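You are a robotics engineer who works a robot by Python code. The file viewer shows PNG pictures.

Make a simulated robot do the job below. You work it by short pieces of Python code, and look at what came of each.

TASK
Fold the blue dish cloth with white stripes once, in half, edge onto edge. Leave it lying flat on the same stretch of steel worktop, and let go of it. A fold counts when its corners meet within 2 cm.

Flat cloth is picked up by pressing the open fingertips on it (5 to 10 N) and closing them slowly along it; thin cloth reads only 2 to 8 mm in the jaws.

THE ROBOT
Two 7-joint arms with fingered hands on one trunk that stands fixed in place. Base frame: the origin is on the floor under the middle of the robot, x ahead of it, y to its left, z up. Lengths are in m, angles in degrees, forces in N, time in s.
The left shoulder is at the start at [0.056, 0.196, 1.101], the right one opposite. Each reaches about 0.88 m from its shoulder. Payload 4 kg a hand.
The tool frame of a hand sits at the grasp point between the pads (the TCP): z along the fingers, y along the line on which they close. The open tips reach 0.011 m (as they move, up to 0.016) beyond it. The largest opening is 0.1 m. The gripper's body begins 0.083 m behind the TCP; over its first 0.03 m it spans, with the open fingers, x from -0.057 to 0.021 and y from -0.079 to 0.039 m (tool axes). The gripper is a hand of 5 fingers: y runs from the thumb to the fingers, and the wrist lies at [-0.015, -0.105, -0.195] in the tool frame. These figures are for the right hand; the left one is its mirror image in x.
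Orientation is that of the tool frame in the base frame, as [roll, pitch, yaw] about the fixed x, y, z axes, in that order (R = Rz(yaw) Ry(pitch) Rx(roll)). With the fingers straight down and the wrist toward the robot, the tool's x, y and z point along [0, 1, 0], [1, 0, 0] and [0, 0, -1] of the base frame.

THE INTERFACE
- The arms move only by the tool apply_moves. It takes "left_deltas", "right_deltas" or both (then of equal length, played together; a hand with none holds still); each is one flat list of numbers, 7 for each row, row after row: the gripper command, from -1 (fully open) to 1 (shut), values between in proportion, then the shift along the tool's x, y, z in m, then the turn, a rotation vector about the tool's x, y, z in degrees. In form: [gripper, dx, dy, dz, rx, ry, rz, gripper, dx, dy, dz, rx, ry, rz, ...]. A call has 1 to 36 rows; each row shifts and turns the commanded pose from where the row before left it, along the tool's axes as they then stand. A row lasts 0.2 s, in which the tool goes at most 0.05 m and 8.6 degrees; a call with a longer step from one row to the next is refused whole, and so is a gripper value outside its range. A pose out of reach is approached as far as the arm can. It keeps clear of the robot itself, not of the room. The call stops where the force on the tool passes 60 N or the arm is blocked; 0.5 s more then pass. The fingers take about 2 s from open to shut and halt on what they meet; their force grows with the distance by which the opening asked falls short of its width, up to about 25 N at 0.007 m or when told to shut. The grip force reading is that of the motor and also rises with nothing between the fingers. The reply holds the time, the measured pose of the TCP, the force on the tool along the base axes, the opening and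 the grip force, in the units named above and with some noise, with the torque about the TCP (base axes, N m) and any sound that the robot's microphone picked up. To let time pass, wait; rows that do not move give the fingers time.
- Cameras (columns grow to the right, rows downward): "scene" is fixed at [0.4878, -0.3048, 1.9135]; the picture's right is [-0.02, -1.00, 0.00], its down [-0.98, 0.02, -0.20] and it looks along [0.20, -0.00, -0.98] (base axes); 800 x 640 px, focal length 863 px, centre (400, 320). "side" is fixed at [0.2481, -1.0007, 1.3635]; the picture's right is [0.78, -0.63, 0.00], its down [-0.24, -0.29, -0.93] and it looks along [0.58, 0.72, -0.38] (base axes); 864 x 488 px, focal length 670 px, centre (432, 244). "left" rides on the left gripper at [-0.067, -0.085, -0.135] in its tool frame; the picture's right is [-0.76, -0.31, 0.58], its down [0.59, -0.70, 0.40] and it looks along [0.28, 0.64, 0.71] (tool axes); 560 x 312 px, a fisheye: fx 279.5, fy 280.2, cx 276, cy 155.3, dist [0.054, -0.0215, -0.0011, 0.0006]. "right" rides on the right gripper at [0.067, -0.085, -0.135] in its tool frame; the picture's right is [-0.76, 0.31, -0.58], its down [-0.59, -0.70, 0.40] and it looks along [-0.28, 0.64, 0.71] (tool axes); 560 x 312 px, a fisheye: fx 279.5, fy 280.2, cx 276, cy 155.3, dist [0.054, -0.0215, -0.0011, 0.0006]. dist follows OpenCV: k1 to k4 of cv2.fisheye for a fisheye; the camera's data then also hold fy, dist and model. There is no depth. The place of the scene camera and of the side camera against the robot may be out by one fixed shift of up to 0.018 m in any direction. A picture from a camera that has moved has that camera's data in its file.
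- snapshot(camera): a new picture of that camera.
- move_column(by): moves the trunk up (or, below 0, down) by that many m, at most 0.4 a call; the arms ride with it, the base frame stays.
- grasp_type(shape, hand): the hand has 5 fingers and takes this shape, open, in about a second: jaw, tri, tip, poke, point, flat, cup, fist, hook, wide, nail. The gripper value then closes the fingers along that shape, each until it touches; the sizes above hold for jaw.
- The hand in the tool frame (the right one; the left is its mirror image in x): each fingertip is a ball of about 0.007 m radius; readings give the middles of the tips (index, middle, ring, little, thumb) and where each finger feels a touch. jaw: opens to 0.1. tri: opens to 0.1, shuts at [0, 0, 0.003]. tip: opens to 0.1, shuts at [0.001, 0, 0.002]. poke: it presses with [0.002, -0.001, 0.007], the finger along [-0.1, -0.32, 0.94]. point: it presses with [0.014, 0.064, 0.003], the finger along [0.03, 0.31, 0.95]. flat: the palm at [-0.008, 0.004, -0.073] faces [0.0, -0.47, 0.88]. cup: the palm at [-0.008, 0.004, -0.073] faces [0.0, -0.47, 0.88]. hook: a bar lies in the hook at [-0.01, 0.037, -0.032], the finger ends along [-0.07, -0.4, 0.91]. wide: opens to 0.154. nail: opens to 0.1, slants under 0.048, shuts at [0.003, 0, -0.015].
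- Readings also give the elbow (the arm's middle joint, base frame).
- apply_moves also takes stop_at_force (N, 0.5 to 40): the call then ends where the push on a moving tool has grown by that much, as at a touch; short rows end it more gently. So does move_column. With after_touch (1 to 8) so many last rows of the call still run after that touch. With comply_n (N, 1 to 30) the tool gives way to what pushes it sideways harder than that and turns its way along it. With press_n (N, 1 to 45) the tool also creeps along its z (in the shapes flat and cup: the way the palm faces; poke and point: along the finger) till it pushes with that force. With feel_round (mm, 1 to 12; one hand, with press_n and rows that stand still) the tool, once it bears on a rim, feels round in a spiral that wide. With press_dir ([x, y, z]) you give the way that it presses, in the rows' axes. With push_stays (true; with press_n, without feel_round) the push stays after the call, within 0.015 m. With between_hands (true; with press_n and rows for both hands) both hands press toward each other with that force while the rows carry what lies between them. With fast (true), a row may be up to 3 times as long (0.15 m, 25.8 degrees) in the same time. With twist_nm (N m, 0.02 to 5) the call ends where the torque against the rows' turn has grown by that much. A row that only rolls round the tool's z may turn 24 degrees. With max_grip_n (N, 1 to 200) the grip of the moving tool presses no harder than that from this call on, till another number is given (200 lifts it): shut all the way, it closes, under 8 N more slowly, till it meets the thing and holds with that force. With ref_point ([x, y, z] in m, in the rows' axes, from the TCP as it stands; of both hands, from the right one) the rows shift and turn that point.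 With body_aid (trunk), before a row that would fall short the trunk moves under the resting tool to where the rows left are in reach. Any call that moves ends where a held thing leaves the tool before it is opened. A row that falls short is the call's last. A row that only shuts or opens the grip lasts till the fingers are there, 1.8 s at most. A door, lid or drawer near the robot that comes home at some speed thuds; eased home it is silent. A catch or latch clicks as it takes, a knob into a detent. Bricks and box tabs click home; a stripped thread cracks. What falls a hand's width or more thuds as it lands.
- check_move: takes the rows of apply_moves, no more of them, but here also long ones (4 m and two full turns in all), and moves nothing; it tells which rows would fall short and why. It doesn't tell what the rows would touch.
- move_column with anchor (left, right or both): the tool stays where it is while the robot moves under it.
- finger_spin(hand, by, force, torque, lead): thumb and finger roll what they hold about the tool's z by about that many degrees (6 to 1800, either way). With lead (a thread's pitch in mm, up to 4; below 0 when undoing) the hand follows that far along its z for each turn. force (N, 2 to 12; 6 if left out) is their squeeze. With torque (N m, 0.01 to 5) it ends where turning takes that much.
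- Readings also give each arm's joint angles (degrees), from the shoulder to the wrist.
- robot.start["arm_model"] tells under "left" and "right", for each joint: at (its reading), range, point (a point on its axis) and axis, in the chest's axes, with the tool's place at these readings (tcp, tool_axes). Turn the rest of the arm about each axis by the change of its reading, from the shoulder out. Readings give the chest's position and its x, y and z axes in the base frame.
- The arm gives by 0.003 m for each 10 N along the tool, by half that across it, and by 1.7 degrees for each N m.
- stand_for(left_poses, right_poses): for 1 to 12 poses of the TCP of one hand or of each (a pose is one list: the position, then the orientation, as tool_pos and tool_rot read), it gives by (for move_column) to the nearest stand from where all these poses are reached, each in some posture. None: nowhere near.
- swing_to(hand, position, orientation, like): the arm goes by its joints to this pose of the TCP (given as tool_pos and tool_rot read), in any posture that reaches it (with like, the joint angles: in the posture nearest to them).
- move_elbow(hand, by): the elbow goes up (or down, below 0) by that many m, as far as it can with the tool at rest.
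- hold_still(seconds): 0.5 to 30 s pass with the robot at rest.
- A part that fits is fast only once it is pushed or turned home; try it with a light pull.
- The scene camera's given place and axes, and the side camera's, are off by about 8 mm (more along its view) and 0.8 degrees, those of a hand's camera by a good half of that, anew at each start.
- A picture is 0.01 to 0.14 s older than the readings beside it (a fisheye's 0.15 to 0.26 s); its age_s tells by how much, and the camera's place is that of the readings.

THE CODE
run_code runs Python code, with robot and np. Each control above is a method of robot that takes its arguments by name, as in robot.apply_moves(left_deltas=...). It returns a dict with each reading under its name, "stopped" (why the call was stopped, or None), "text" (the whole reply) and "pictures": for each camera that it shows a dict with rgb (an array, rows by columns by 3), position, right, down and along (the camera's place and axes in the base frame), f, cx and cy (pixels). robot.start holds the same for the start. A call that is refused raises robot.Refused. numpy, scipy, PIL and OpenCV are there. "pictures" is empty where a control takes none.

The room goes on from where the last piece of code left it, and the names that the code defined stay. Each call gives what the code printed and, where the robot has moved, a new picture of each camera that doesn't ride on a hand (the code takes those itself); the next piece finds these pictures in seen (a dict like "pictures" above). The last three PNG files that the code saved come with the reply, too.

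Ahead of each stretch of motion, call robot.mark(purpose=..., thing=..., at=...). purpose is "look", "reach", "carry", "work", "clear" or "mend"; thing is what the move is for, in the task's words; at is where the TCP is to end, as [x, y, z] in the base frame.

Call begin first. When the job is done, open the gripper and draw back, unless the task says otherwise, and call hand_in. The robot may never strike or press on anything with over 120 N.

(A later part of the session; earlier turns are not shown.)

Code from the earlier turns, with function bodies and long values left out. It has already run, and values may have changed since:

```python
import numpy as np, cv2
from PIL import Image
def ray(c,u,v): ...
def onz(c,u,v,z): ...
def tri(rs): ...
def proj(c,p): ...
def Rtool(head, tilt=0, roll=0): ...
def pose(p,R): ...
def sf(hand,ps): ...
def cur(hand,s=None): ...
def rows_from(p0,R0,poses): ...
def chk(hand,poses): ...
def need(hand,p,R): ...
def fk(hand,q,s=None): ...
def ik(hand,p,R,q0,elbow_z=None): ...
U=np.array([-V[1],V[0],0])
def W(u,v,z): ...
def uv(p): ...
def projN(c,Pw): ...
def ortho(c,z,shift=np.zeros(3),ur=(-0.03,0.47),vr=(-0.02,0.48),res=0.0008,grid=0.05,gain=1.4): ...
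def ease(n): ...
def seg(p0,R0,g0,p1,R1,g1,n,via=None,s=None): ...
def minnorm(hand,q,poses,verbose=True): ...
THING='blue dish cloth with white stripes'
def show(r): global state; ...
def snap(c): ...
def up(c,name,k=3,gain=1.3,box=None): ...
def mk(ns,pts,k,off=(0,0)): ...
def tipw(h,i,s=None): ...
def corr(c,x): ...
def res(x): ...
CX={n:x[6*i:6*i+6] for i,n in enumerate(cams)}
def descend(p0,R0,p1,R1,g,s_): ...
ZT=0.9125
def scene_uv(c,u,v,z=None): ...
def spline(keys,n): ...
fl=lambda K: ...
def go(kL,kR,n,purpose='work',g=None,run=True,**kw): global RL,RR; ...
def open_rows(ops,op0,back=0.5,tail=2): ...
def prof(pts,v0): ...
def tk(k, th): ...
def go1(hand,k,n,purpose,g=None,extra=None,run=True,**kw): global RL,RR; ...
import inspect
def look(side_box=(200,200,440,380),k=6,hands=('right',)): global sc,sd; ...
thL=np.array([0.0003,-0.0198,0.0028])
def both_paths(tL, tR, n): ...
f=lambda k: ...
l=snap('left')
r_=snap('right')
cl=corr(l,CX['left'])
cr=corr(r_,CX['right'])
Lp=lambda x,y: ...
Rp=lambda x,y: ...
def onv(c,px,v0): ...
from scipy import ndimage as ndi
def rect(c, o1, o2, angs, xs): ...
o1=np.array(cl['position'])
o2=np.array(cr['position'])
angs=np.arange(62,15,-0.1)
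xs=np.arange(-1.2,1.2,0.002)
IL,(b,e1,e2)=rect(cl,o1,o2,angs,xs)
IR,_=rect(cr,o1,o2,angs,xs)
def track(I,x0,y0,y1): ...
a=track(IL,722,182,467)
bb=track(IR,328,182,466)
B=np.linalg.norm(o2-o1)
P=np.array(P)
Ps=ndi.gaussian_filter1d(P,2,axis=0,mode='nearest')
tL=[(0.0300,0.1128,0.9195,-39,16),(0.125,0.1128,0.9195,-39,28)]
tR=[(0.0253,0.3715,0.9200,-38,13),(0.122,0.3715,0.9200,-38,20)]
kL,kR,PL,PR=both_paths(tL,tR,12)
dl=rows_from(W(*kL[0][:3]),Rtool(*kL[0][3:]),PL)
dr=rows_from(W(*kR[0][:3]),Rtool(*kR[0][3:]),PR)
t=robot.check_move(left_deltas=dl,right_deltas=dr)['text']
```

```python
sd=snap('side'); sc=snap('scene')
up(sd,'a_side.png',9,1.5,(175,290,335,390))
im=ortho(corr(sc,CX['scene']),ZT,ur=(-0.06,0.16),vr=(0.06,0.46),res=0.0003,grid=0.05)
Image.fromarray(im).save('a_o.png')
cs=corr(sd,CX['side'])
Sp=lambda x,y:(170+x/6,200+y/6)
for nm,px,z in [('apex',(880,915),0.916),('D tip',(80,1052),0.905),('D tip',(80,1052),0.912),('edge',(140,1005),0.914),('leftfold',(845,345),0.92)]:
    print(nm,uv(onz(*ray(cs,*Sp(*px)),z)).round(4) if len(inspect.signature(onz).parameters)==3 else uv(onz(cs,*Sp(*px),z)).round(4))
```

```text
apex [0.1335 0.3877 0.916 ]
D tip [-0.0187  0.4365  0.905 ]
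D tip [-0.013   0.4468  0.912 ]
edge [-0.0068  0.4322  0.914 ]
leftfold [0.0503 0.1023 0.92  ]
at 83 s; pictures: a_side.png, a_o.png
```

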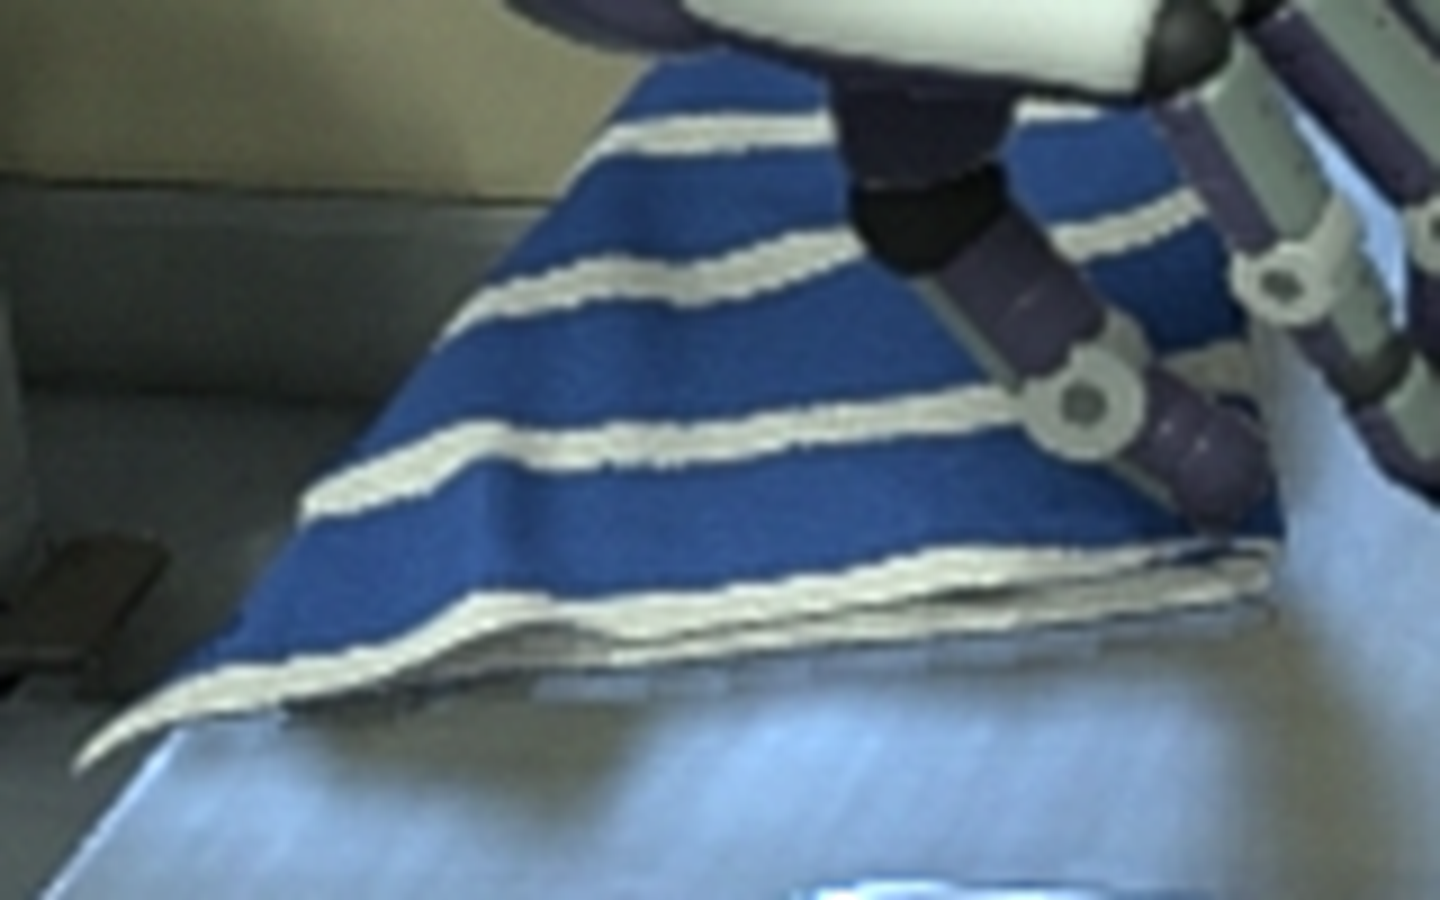

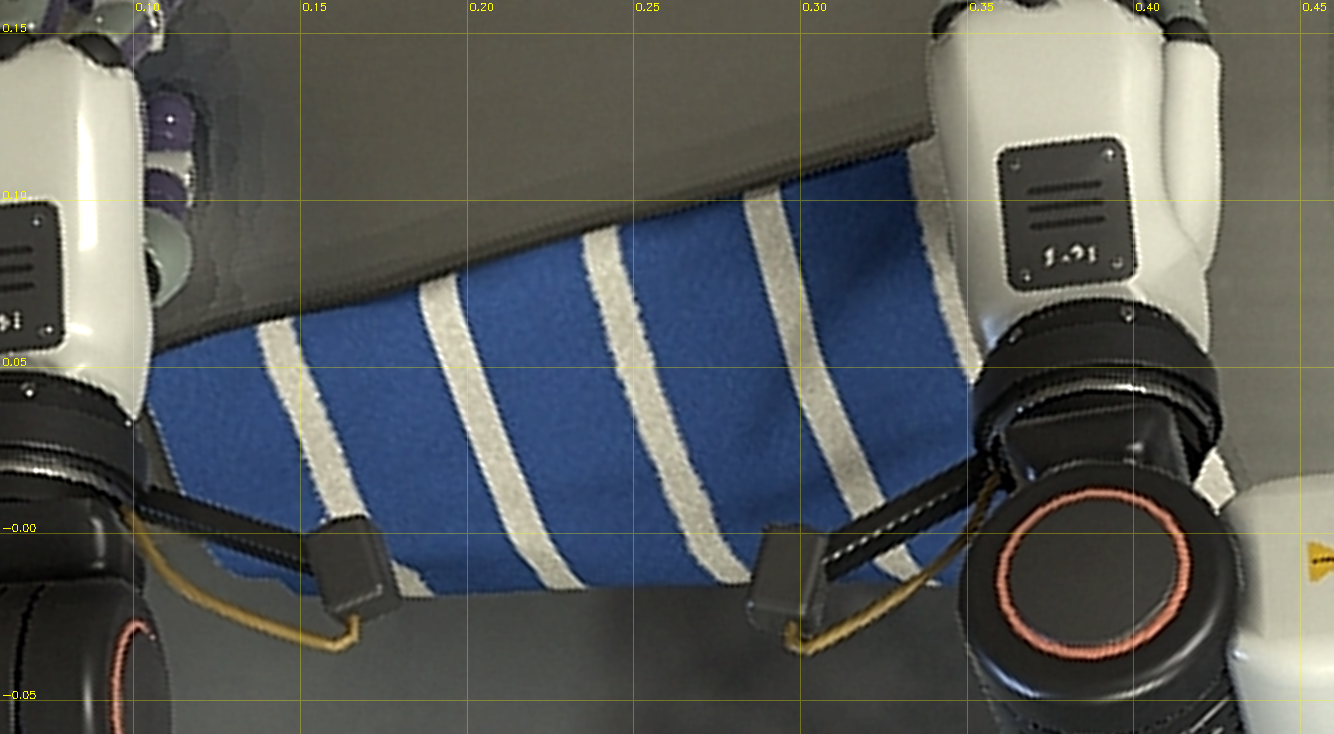

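```python
def avg(cam,n=12):
    ps=[snap(cam) for _ in range(n)]
    d=dict(ps[0]); d['rgb']=np.mean([p['rgb'].astype(float) for p in ps],axis=0); return d
sda=avg('side')
up(sda,'a_side.png',18,1.6,(178,335,258,385))
sca=avg('scene')
up(sca,'a_sc.png',12,1.6,(340,450,420,520))
print(np.abs(sda['rgb']-sd['rgb']).mean())
```

```text
0.6353499286370842
at 83 s; pictures: a_side.png, a_sc.png
```

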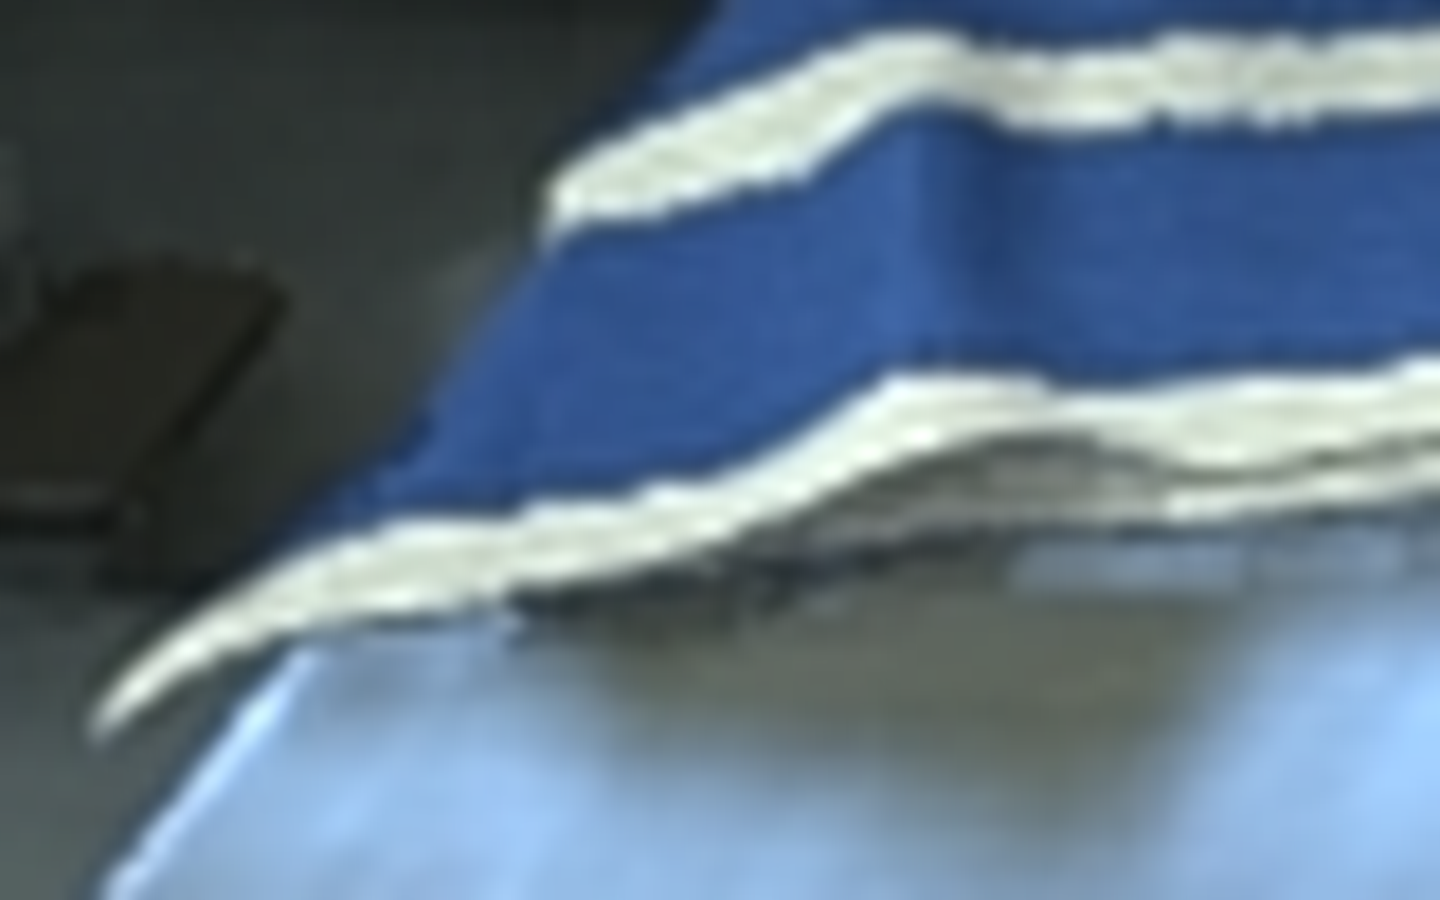

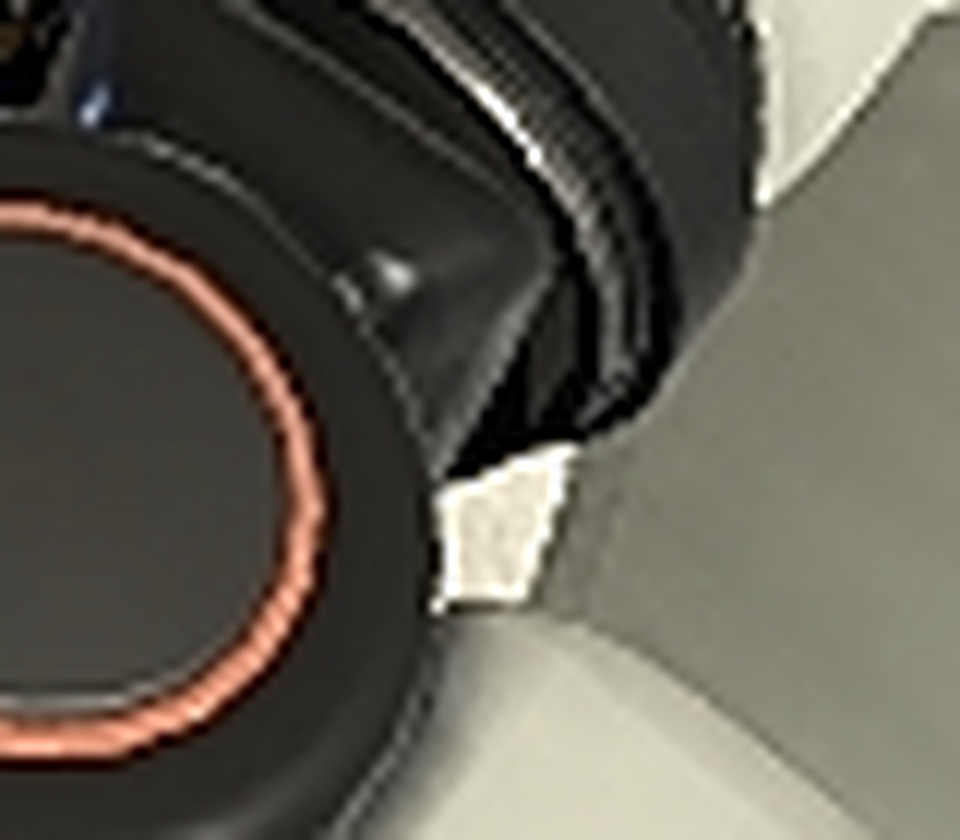

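```python
tL=[(0.1217,0.1102,0.9195,-39,28),(0.118,0.111,0.934,-39,27.5),(0.075,0.125,0.941,-39,24),(0.034,0.137,0.934,-39,20.5),(0.029,0.138,0.9215,-39,20)]
kL=[tk(k,thL) for k in tL]
r=go1('left',kL,10,'mend',g=[0.5]*10)
look(side_box=(170,200,410,380),hands=('left','right'))
```

```text
every row is in reach
stopped: None t 85.8
left uv [0.0487 0.1372 0.9297] rot [159.5, 0.1, 51.2] F [0.8, 0.7, 1.5] T [0.01, 0.0, -0.01] gap 0.0225 grip 0.0 
   q [91.9, 14.9, -86.9, 74.0, 56.8, -37.9, 34.0] elbow [-0.431  0.086  1.075] 
   tips [[-0.006, 0.0185, 0.0045], [0.0105, 0.0198, 0.0039], [0.0279, 0.0201, 0.0011], [0.0431, 0.024, -0.0108], [0.0004, -0.0194, 0.0029]]
right uv [0.1391 0.3677 0.9298] rot [160.0, -0.2, 51.9] F [1.4, 0.1, 1.9] T [0.04, 0.0, -0.02] gap 0.026 grip 0.0 
   q [96.0, 61.7, -93.4, 113.2, 30.9, -87.6, 93.1] elbow [-0.017  0.722  1.101] 
   tips [[0.007, 0.0203, 0.0036], [-0.0104, 0.0203, 0.0045], [-0.0275, 0.0194, -0.0004], [-0.0423, 0.0222, -0.011], [0.0013, -0.0207, 0.0027]]
chest [0.0361, -0.0002, 1.1055]
{"left joints allow a turn about the tool's z of": [10.0, -110.0]}
left [array([0.0681, 0.1412, 0.932 ]), array([0.0674, 0.1247, 0.933 ]), array([0.0649, 0.1075, 0.9357]), array([0.0629, 0.0924, 0.9481]), array([0.0315, 0.1385, 0.9202])]
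right [array([0.1585, 0.3584, 0.9334]), array([0.1608, 0.3757, 0.9325]), array([0.1602, 0.393 , 0.9367]), array([0.1609, 0.4078, 0.9476]), array([0.1206, 0.3684, 0.9202])]
at 86 s; pictures: scene, side, a_o.png, a_side.png, a_h.png
```

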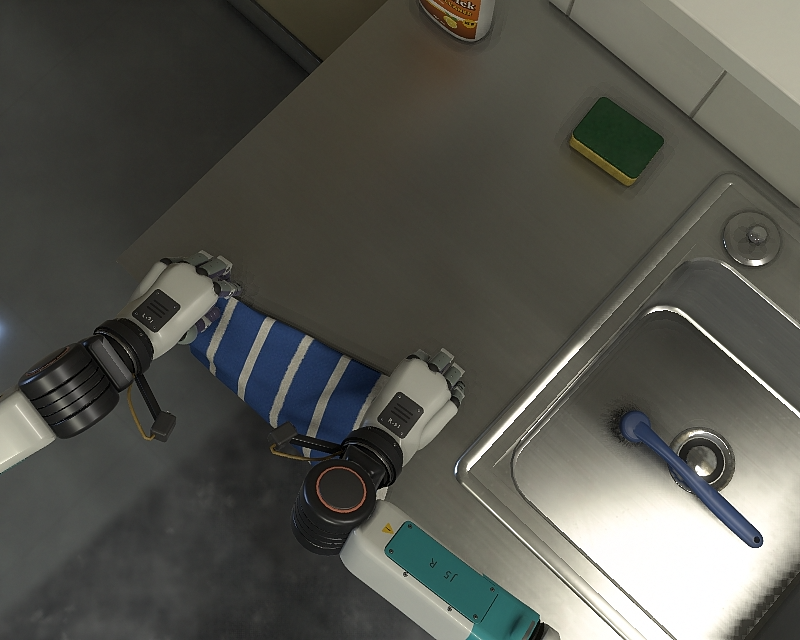

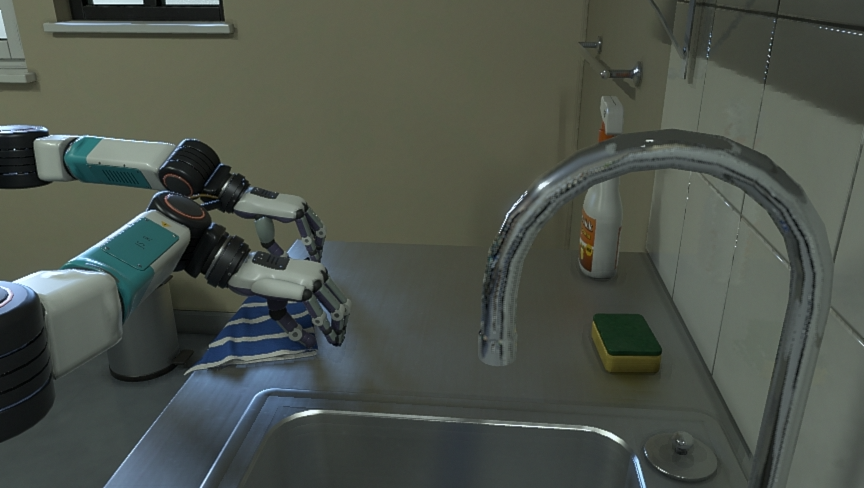

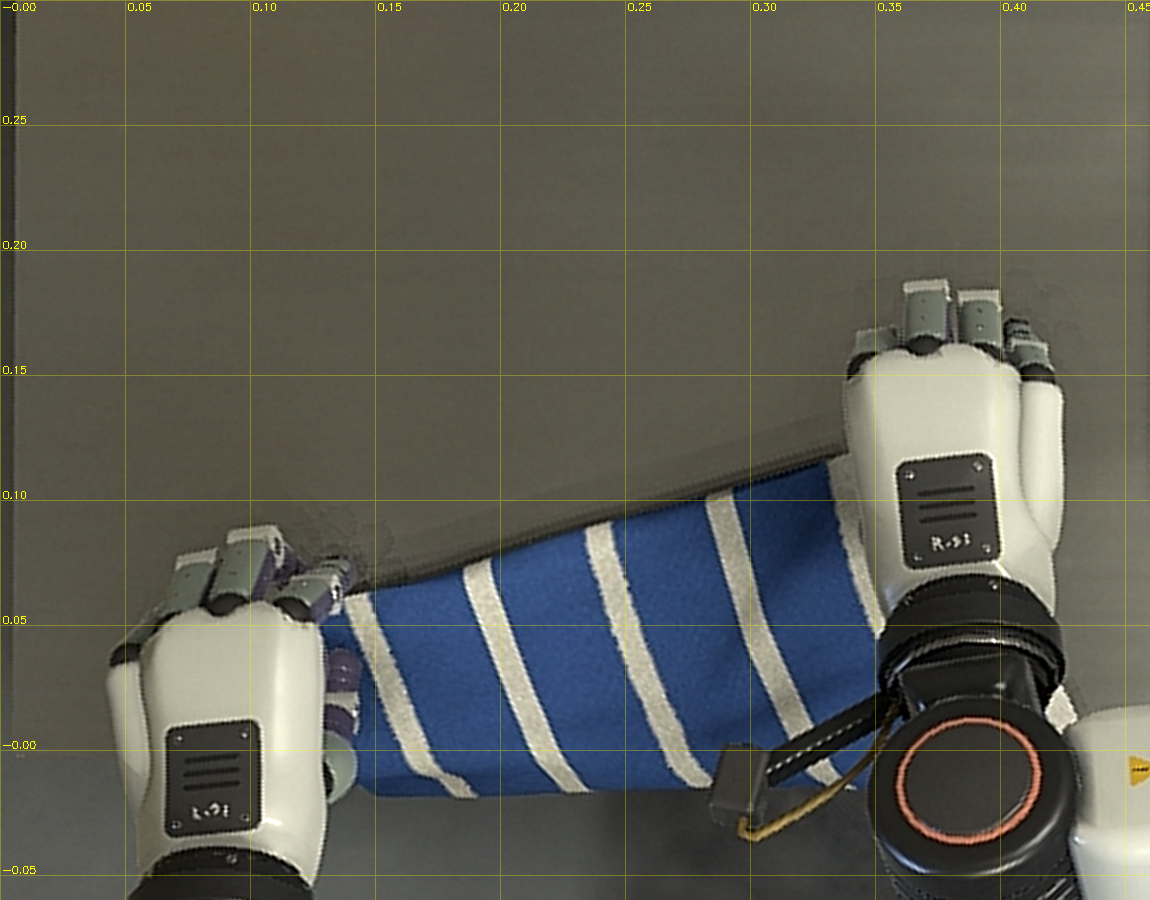

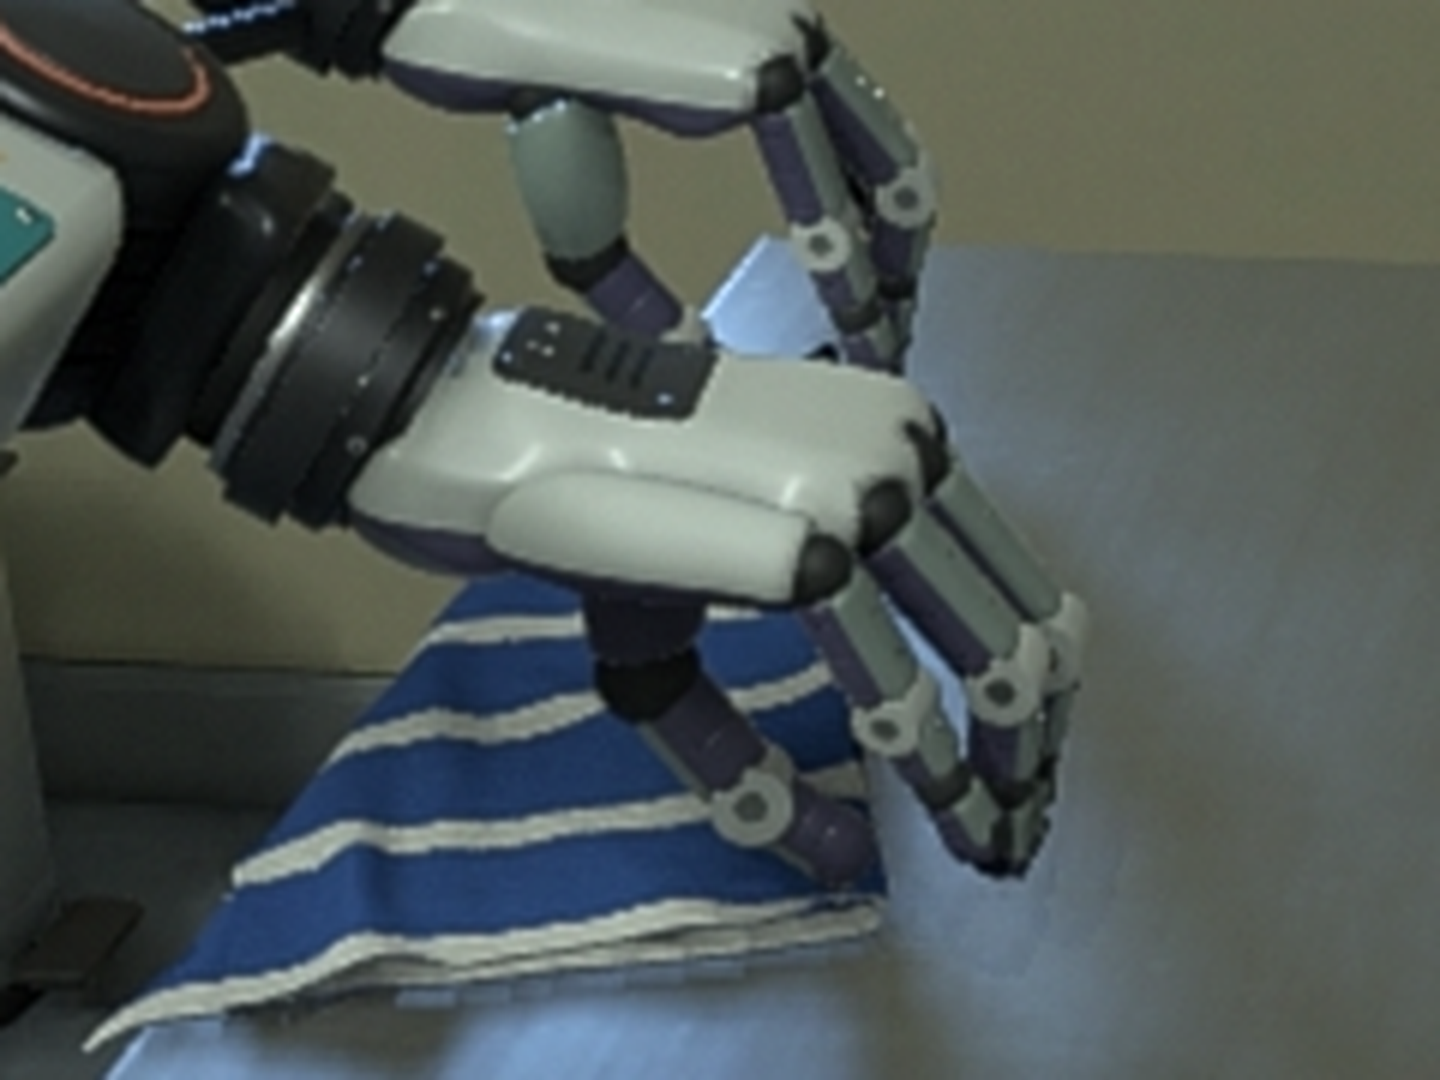

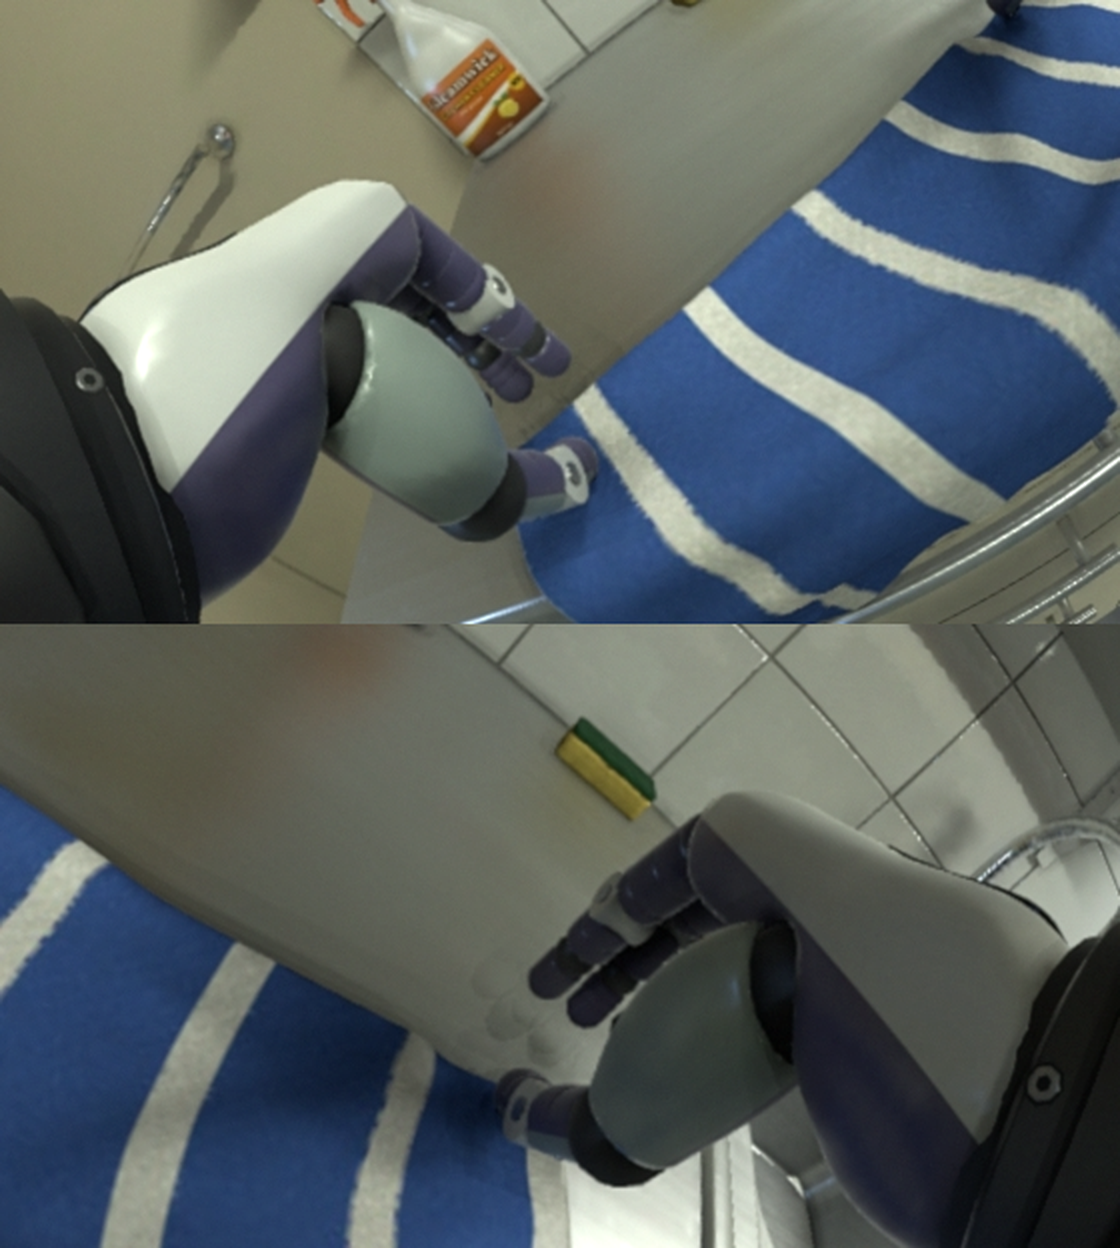

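```python
la=avg('left',6)
up(la,'a_l.png',6,1.5,(320,180,560,312))
cl=corr(la,CX['left']); print(uv(np.array(cl['position'])))
```

```text
[-0.07889539  0.21777879  1.02510562]
at 86 s; pictures: a_l.png
```

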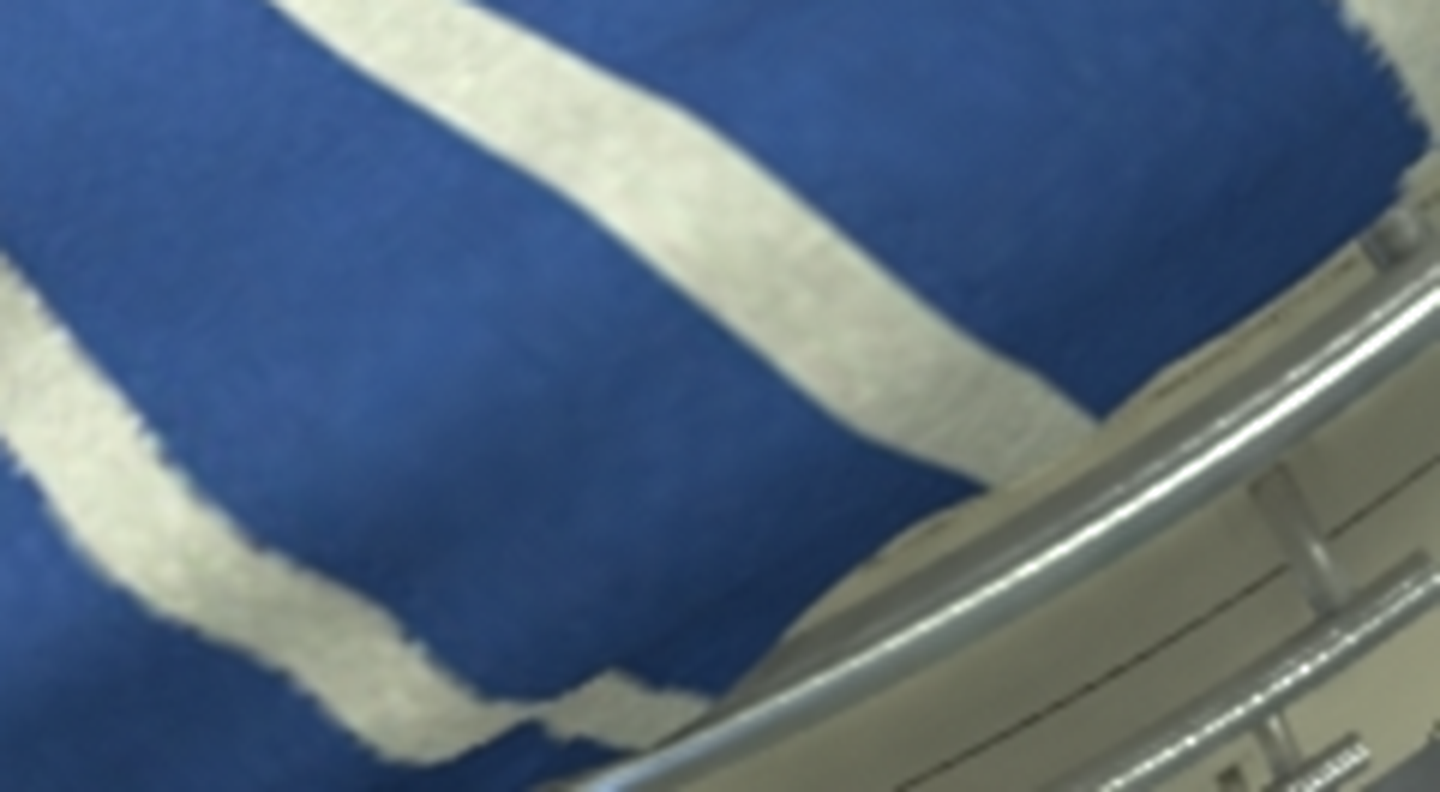

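```python
Lp=lambda x,y:(320+x/6,180+y/6)
def atu(c,px,u0):
    o,d=ray(c,*px); a=uv(o); b=uv(o+d)-a; s=(u0-a[0])/b[0]; return (a+s*b).round(4)
for nm,px in [('bar1',(1000,590)),('bar1',(650,770)),('post1 base',(1375,235)),('bar2',(1200,710)),('post2 base',(1265,470)),('post2 top',(1330,615)),('gap',(1100,685)),('S1 bulge',(420,740)),('S1 fold',(540,712)),('S1 end',(680,725)),('S2 end',(1045,455))]:
    o,d=ray(cl,*Lp(*px)); b=uv(o+d)-uv(o)
    print(nm,'ang',round(np.degrees(np.arctan2(b[0],-b[2])),1),atu(cl,Lp(*px),-0.015),atu(cl,Lp(*px),0.0),atu(cl,Lp(*px),0.02))
cl0=corr(l,CX['left']); cr0=corr(r_,CX['right'])
L0=lambda x,y:(330+x/6,170+y/6); R0=lambda x,y:(x/6,100+y/6)
# right post of the first bar seen at t=80 in both cameras
for a,b_ in [((1335,520),(535,1110)),((1285,440),(580,1030))]:
    p,e=tri([ray(cl0,*L0(*a)),ray(cr0,*R0(*b_))]); print('t80 post',uv(p).round(4),np.round(e,4))
```

```text
bar1 ang 18.8 [-0.015   0.2292  0.8376] [0.     0.2319 0.7936] [0.02   0.2355 0.7349]
bar1 ang 18.8 [-0.015   0.1876  0.8371] [0.     0.1805 0.793 ] [0.02   0.1711 0.7342]
post1 base ang 21.6 [-0.015   0.2752  0.8636] [0.     0.2886 0.8257] [0.02   0.3066 0.7752]
bar2 ang 12.4 [-0.015   0.2556  0.7338] [0.     0.2645 0.6654] [0.02   0.2764 0.5743]
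post2 base ang 17.6 [-0.015   0.2629  0.8236] [0.     0.2734 0.7763] [0.02   0.2875 0.7133]
post2 top ang 12.7 [-0.015   0.2791  0.7405] [0.     0.2934 0.6736] [0.02   0.3126 0.5845]
gap ang 14.7 [-0.015   0.2392  0.7809] [0.     0.2442 0.7236] [0.02   0.2509 0.6471]
S1 bulge ang 22.7 [-0.015   0.1736  0.8723] [0.     0.1633 0.8364] [0.02   0.1495 0.7886]
S1 fold ang 22.0 [-0.015   0.1842  0.8667] [0.     0.1763 0.8295] [0.02   0.1658 0.7799]
S1 end ang 19.7 [-0.015   0.1936  0.8466] [0.     0.1879 0.8047] [0.02   0.1803 0.7488]
S2 end ang 21.7 [-0.015   0.2369  0.8649] [0.     0.2413 0.8273] [0.02   0.2473 0.7772]
t80 post [0.0046 0.304  0.6524] [0.0002 0.0002]
t80 post [0.0236 0.3016 0.6599] [0.0001 0.0001]
at 86 s; pictures: none, as the robot has not moved
```

```python
tL=[(0.0315,0.1385,0.9195,-39,20),(0.0644,0.1283,0.9195,-39,21.5),(0.098,0.1229,0.9195,-39,23)]
kL=[tk(k,thL) for k in tL]
PL=[(0.5,p,R) for _,p,R in spline(kL,14)]
dl=[0.5,0,0,0,0,0,0]*4+rows_from(W(*kL[0][:3]),Rtool(*kL[0][3:]),PL); dr=[0.5,0,0,0,0,0,0]*18
t=robot.check_move(left_deltas=dl,right_deltas=dr)['text']; print(t)
if 'every row is in reach' in t:
    robot.mark(purpose='mend',thing=THING,at=[float(x) for x in PL[-1][1]])
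    r=robot.apply_moves(left_deltas=dl,right_deltas=dr,press_n=8); show(r); RL=PL[-1][2]
    for h in ['left','right']: print(h,[uv(tipw(h,i)).round(4) for i in range(5)])
    look(side_box=(170,200,410,380),hands=('left','right'))
```

```text
every row is in reach
left fingertips at the last pose, as now bent (base frame): [[0.774, -0.169, 0.934], [0.785, -0.156, 0.935], [0.795, -0.142, 0.938], [0.803, -0.13, 0.95], [0.75, -0.142, 0.92]]
right fingertips at the last pose, as now bent (base frame): [[0.626, -0.353, 0.932], [0.615, -0.366, 0.932], [0.604, -0.379, 0.936], [0.593, -0.389, 0.947], [0.592, -0.333, 0.919]]
stopped: None t 89.9
left uv [0.1147 0.1215 0.9304] rot [157.0, 0.1, 50.9] F [-0.3, 0.0, 4.2] T [0.07, 0.05, 0.02] gap 0.0239 grip 0.0 
   q [90.9, 2.1, -84.4, 49.0, 69.3, -30.9, 14.8] elbow [-0.374  0.143  1.072] 
   tips [[-0.006, 0.0185, 0.0045], [0.0105, 0.0198, 0.0039], [0.0279, 0.0201, 0.0011], [0.0431, 0.024, -0.0108], [-0.0003, -0.0198, 0.002]]
right uv [0.1401 0.3674 0.9296] rot [159.8, -0.3, 51.9] F [0.1, -0.7, 7.1] T [0.06, 0.09, 0.02] gap 0.0257 grip 0.0 
   q [95.5, 61.6, -93.1, 112.7, 30.6, -87.3, 93.0] elbow [-0.02   0.72   1.097] 
   tips [[0.007, 0.0203, 0.0036], [-0.0104, 0.0203, 0.0045], [-0.0275, 0.0194, -0.0004], [-0.0423, 0.0222, -0.011], [0.0003, -0.0198, 0.003]]
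chest [0.0352, -0.0002, 1.1061]
{"left joints allow a turn about the tool's z of": [0.0, 0.0], "right joints allow a turn about the tool's z of": [90.0, -240.0]}
left [array([0.1339, 0.1257, 0.9335]), array([0.1333, 0.1091, 0.9345]), array([0.1308, 0.0919, 0.9372]), array([0.1283, 0.0768, 0.9496]), array([0.0973, 0.1235, 0.9208])]
right [array([0.1595, 0.3582, 0.9333]), array([0.1618, 0.3754, 0.9323]), array([0.1612, 0.3927, 0.9365]), array([0.1619, 0.4076, 0.9474]), array([0.1226, 0.369 , 0.9199])]
at 90 s; pictures: scene, side, a_o.png, a_side.png, a_h.png
```

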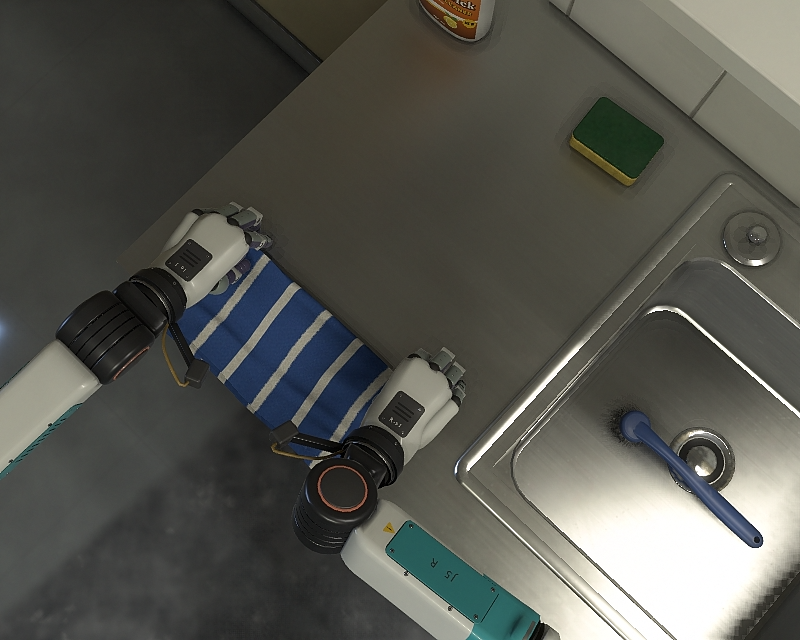

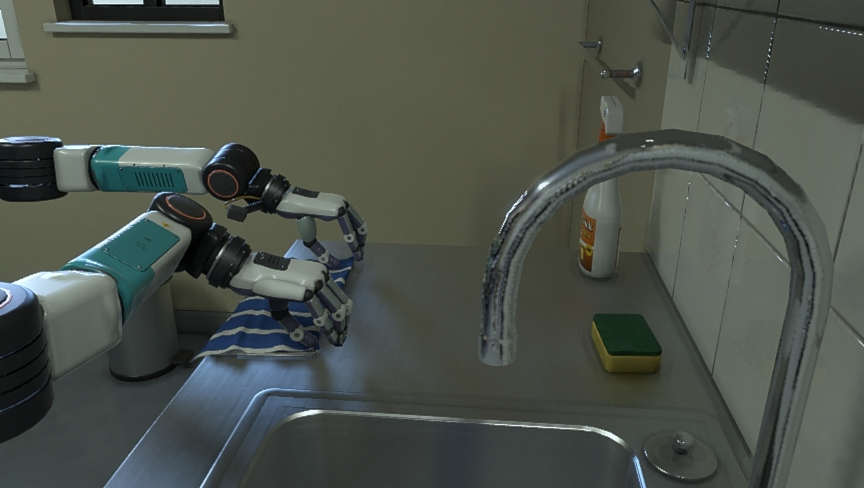

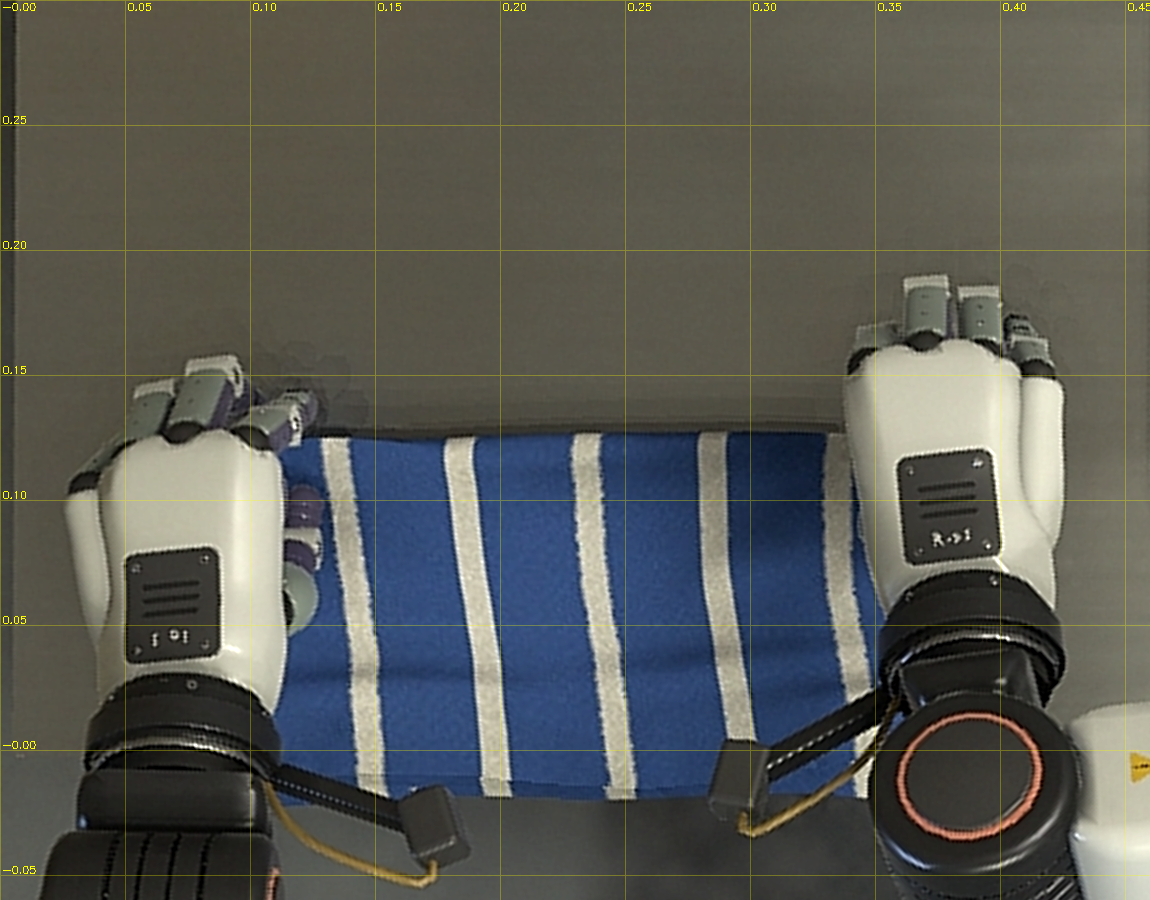

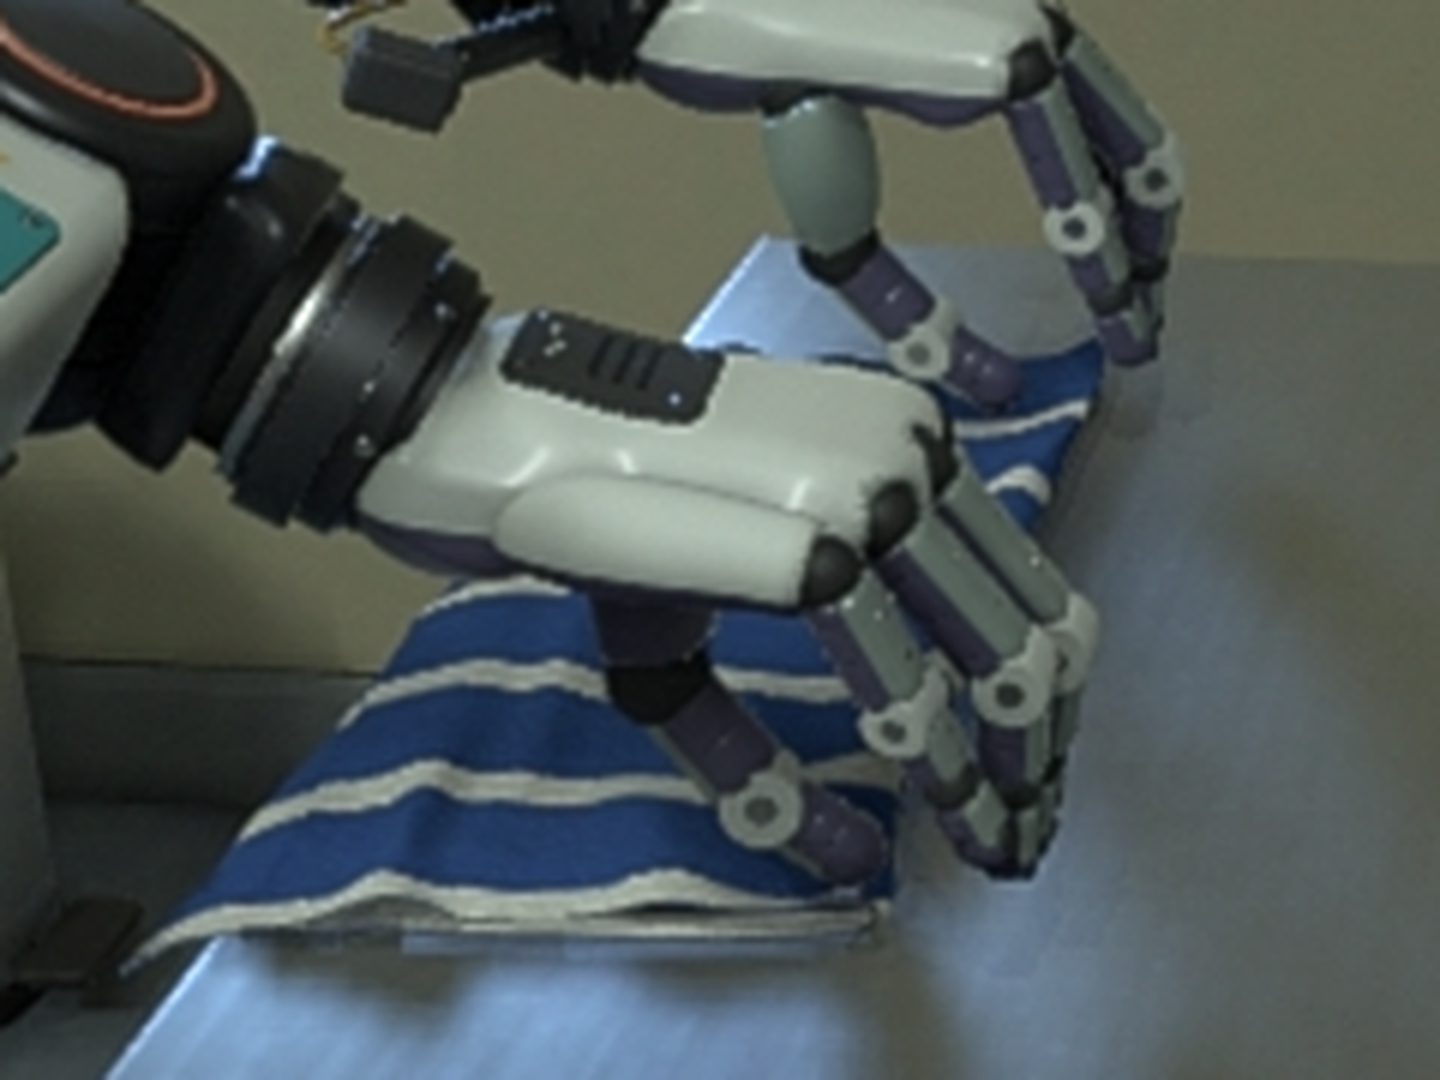

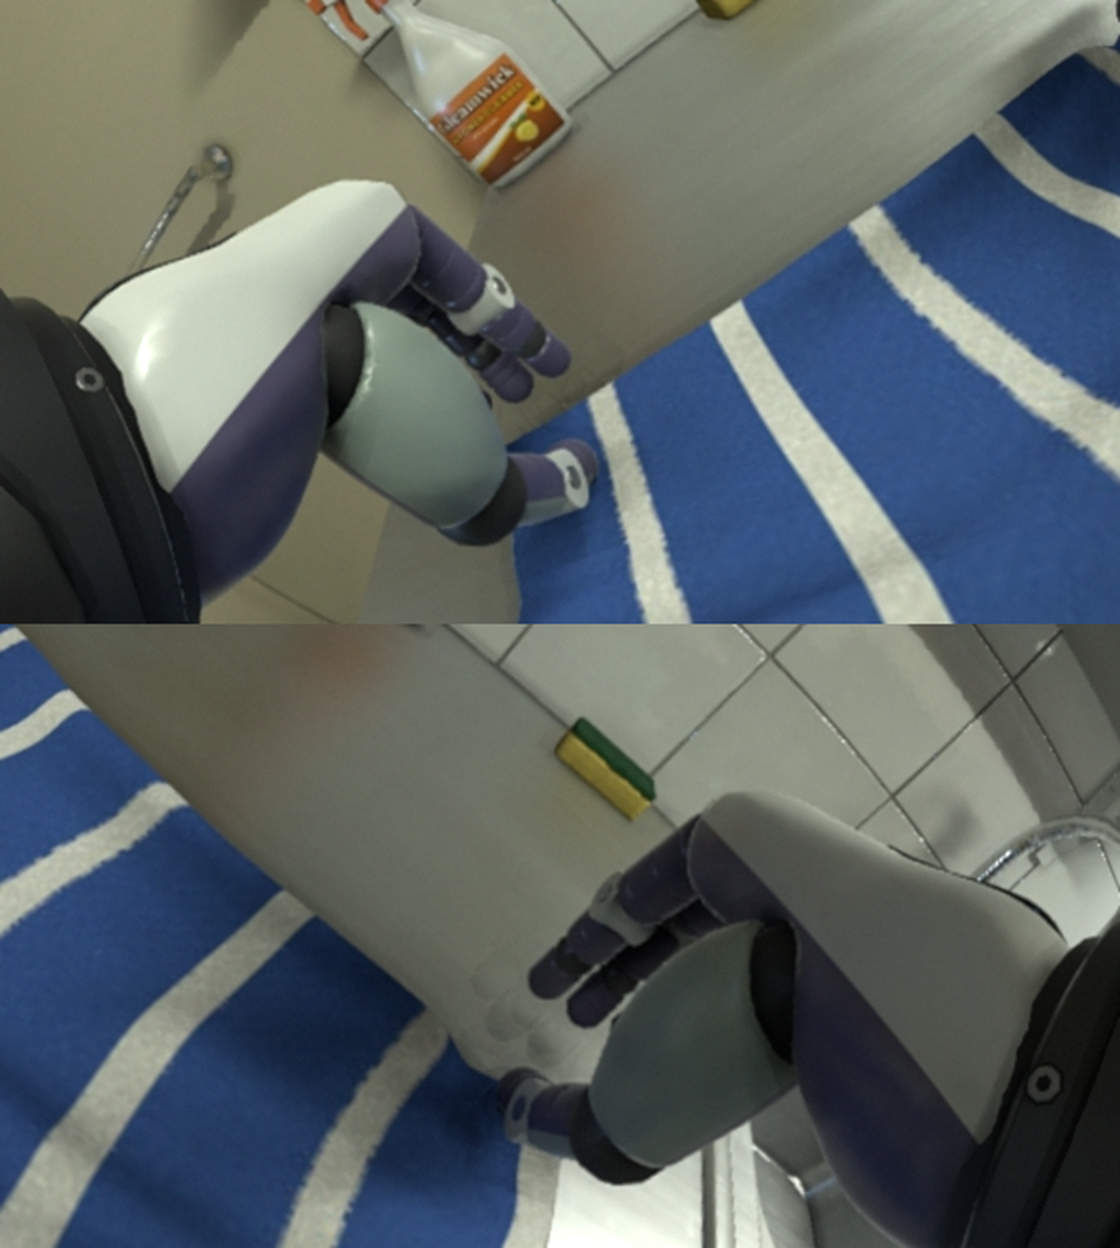

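```python
sca=avg('scene'); sda=avg('side')
im=ortho(corr(sca,CX['scene']),ZT,ur=(-0.05,0.06),vr=(0.08,0.38),res=0.0002,grid=0.05,gain=1.7)
Image.fromarray(im).save('a_o.png')
up(sda,'a_side.png',10,1.5,(183,315,327,375))
cs=corr(sda,CX['side'])
def oz(c,px,z):
    o,d=ray(c,*px); return uv(o+d*(z-o[2])/d[2]).round(4)
Sp=lambda x,y:(170+x/6,200+y/6)
for nm,px,z in [('apex',(888,912),0.916),('D tip',(122,972),0.903),('D tip',(122,972),0.908),('C?',(245,932),0.911),('leftfold',(1100,343),0.92)]:
    print(nm,oz(cs,Sp(*px),z))
```

```text
apex [0.1348 0.3864 0.916 ]
D tip [-0.0247  0.4038  0.903 ]
D tip [-0.0206  0.4115  0.908 ]
C? [8.000e-04 3.987e-01 9.110e-01]
leftfold [0.1198 0.0944 0.92  ]
at 90 s; pictures: a_o.png, a_side.png
```

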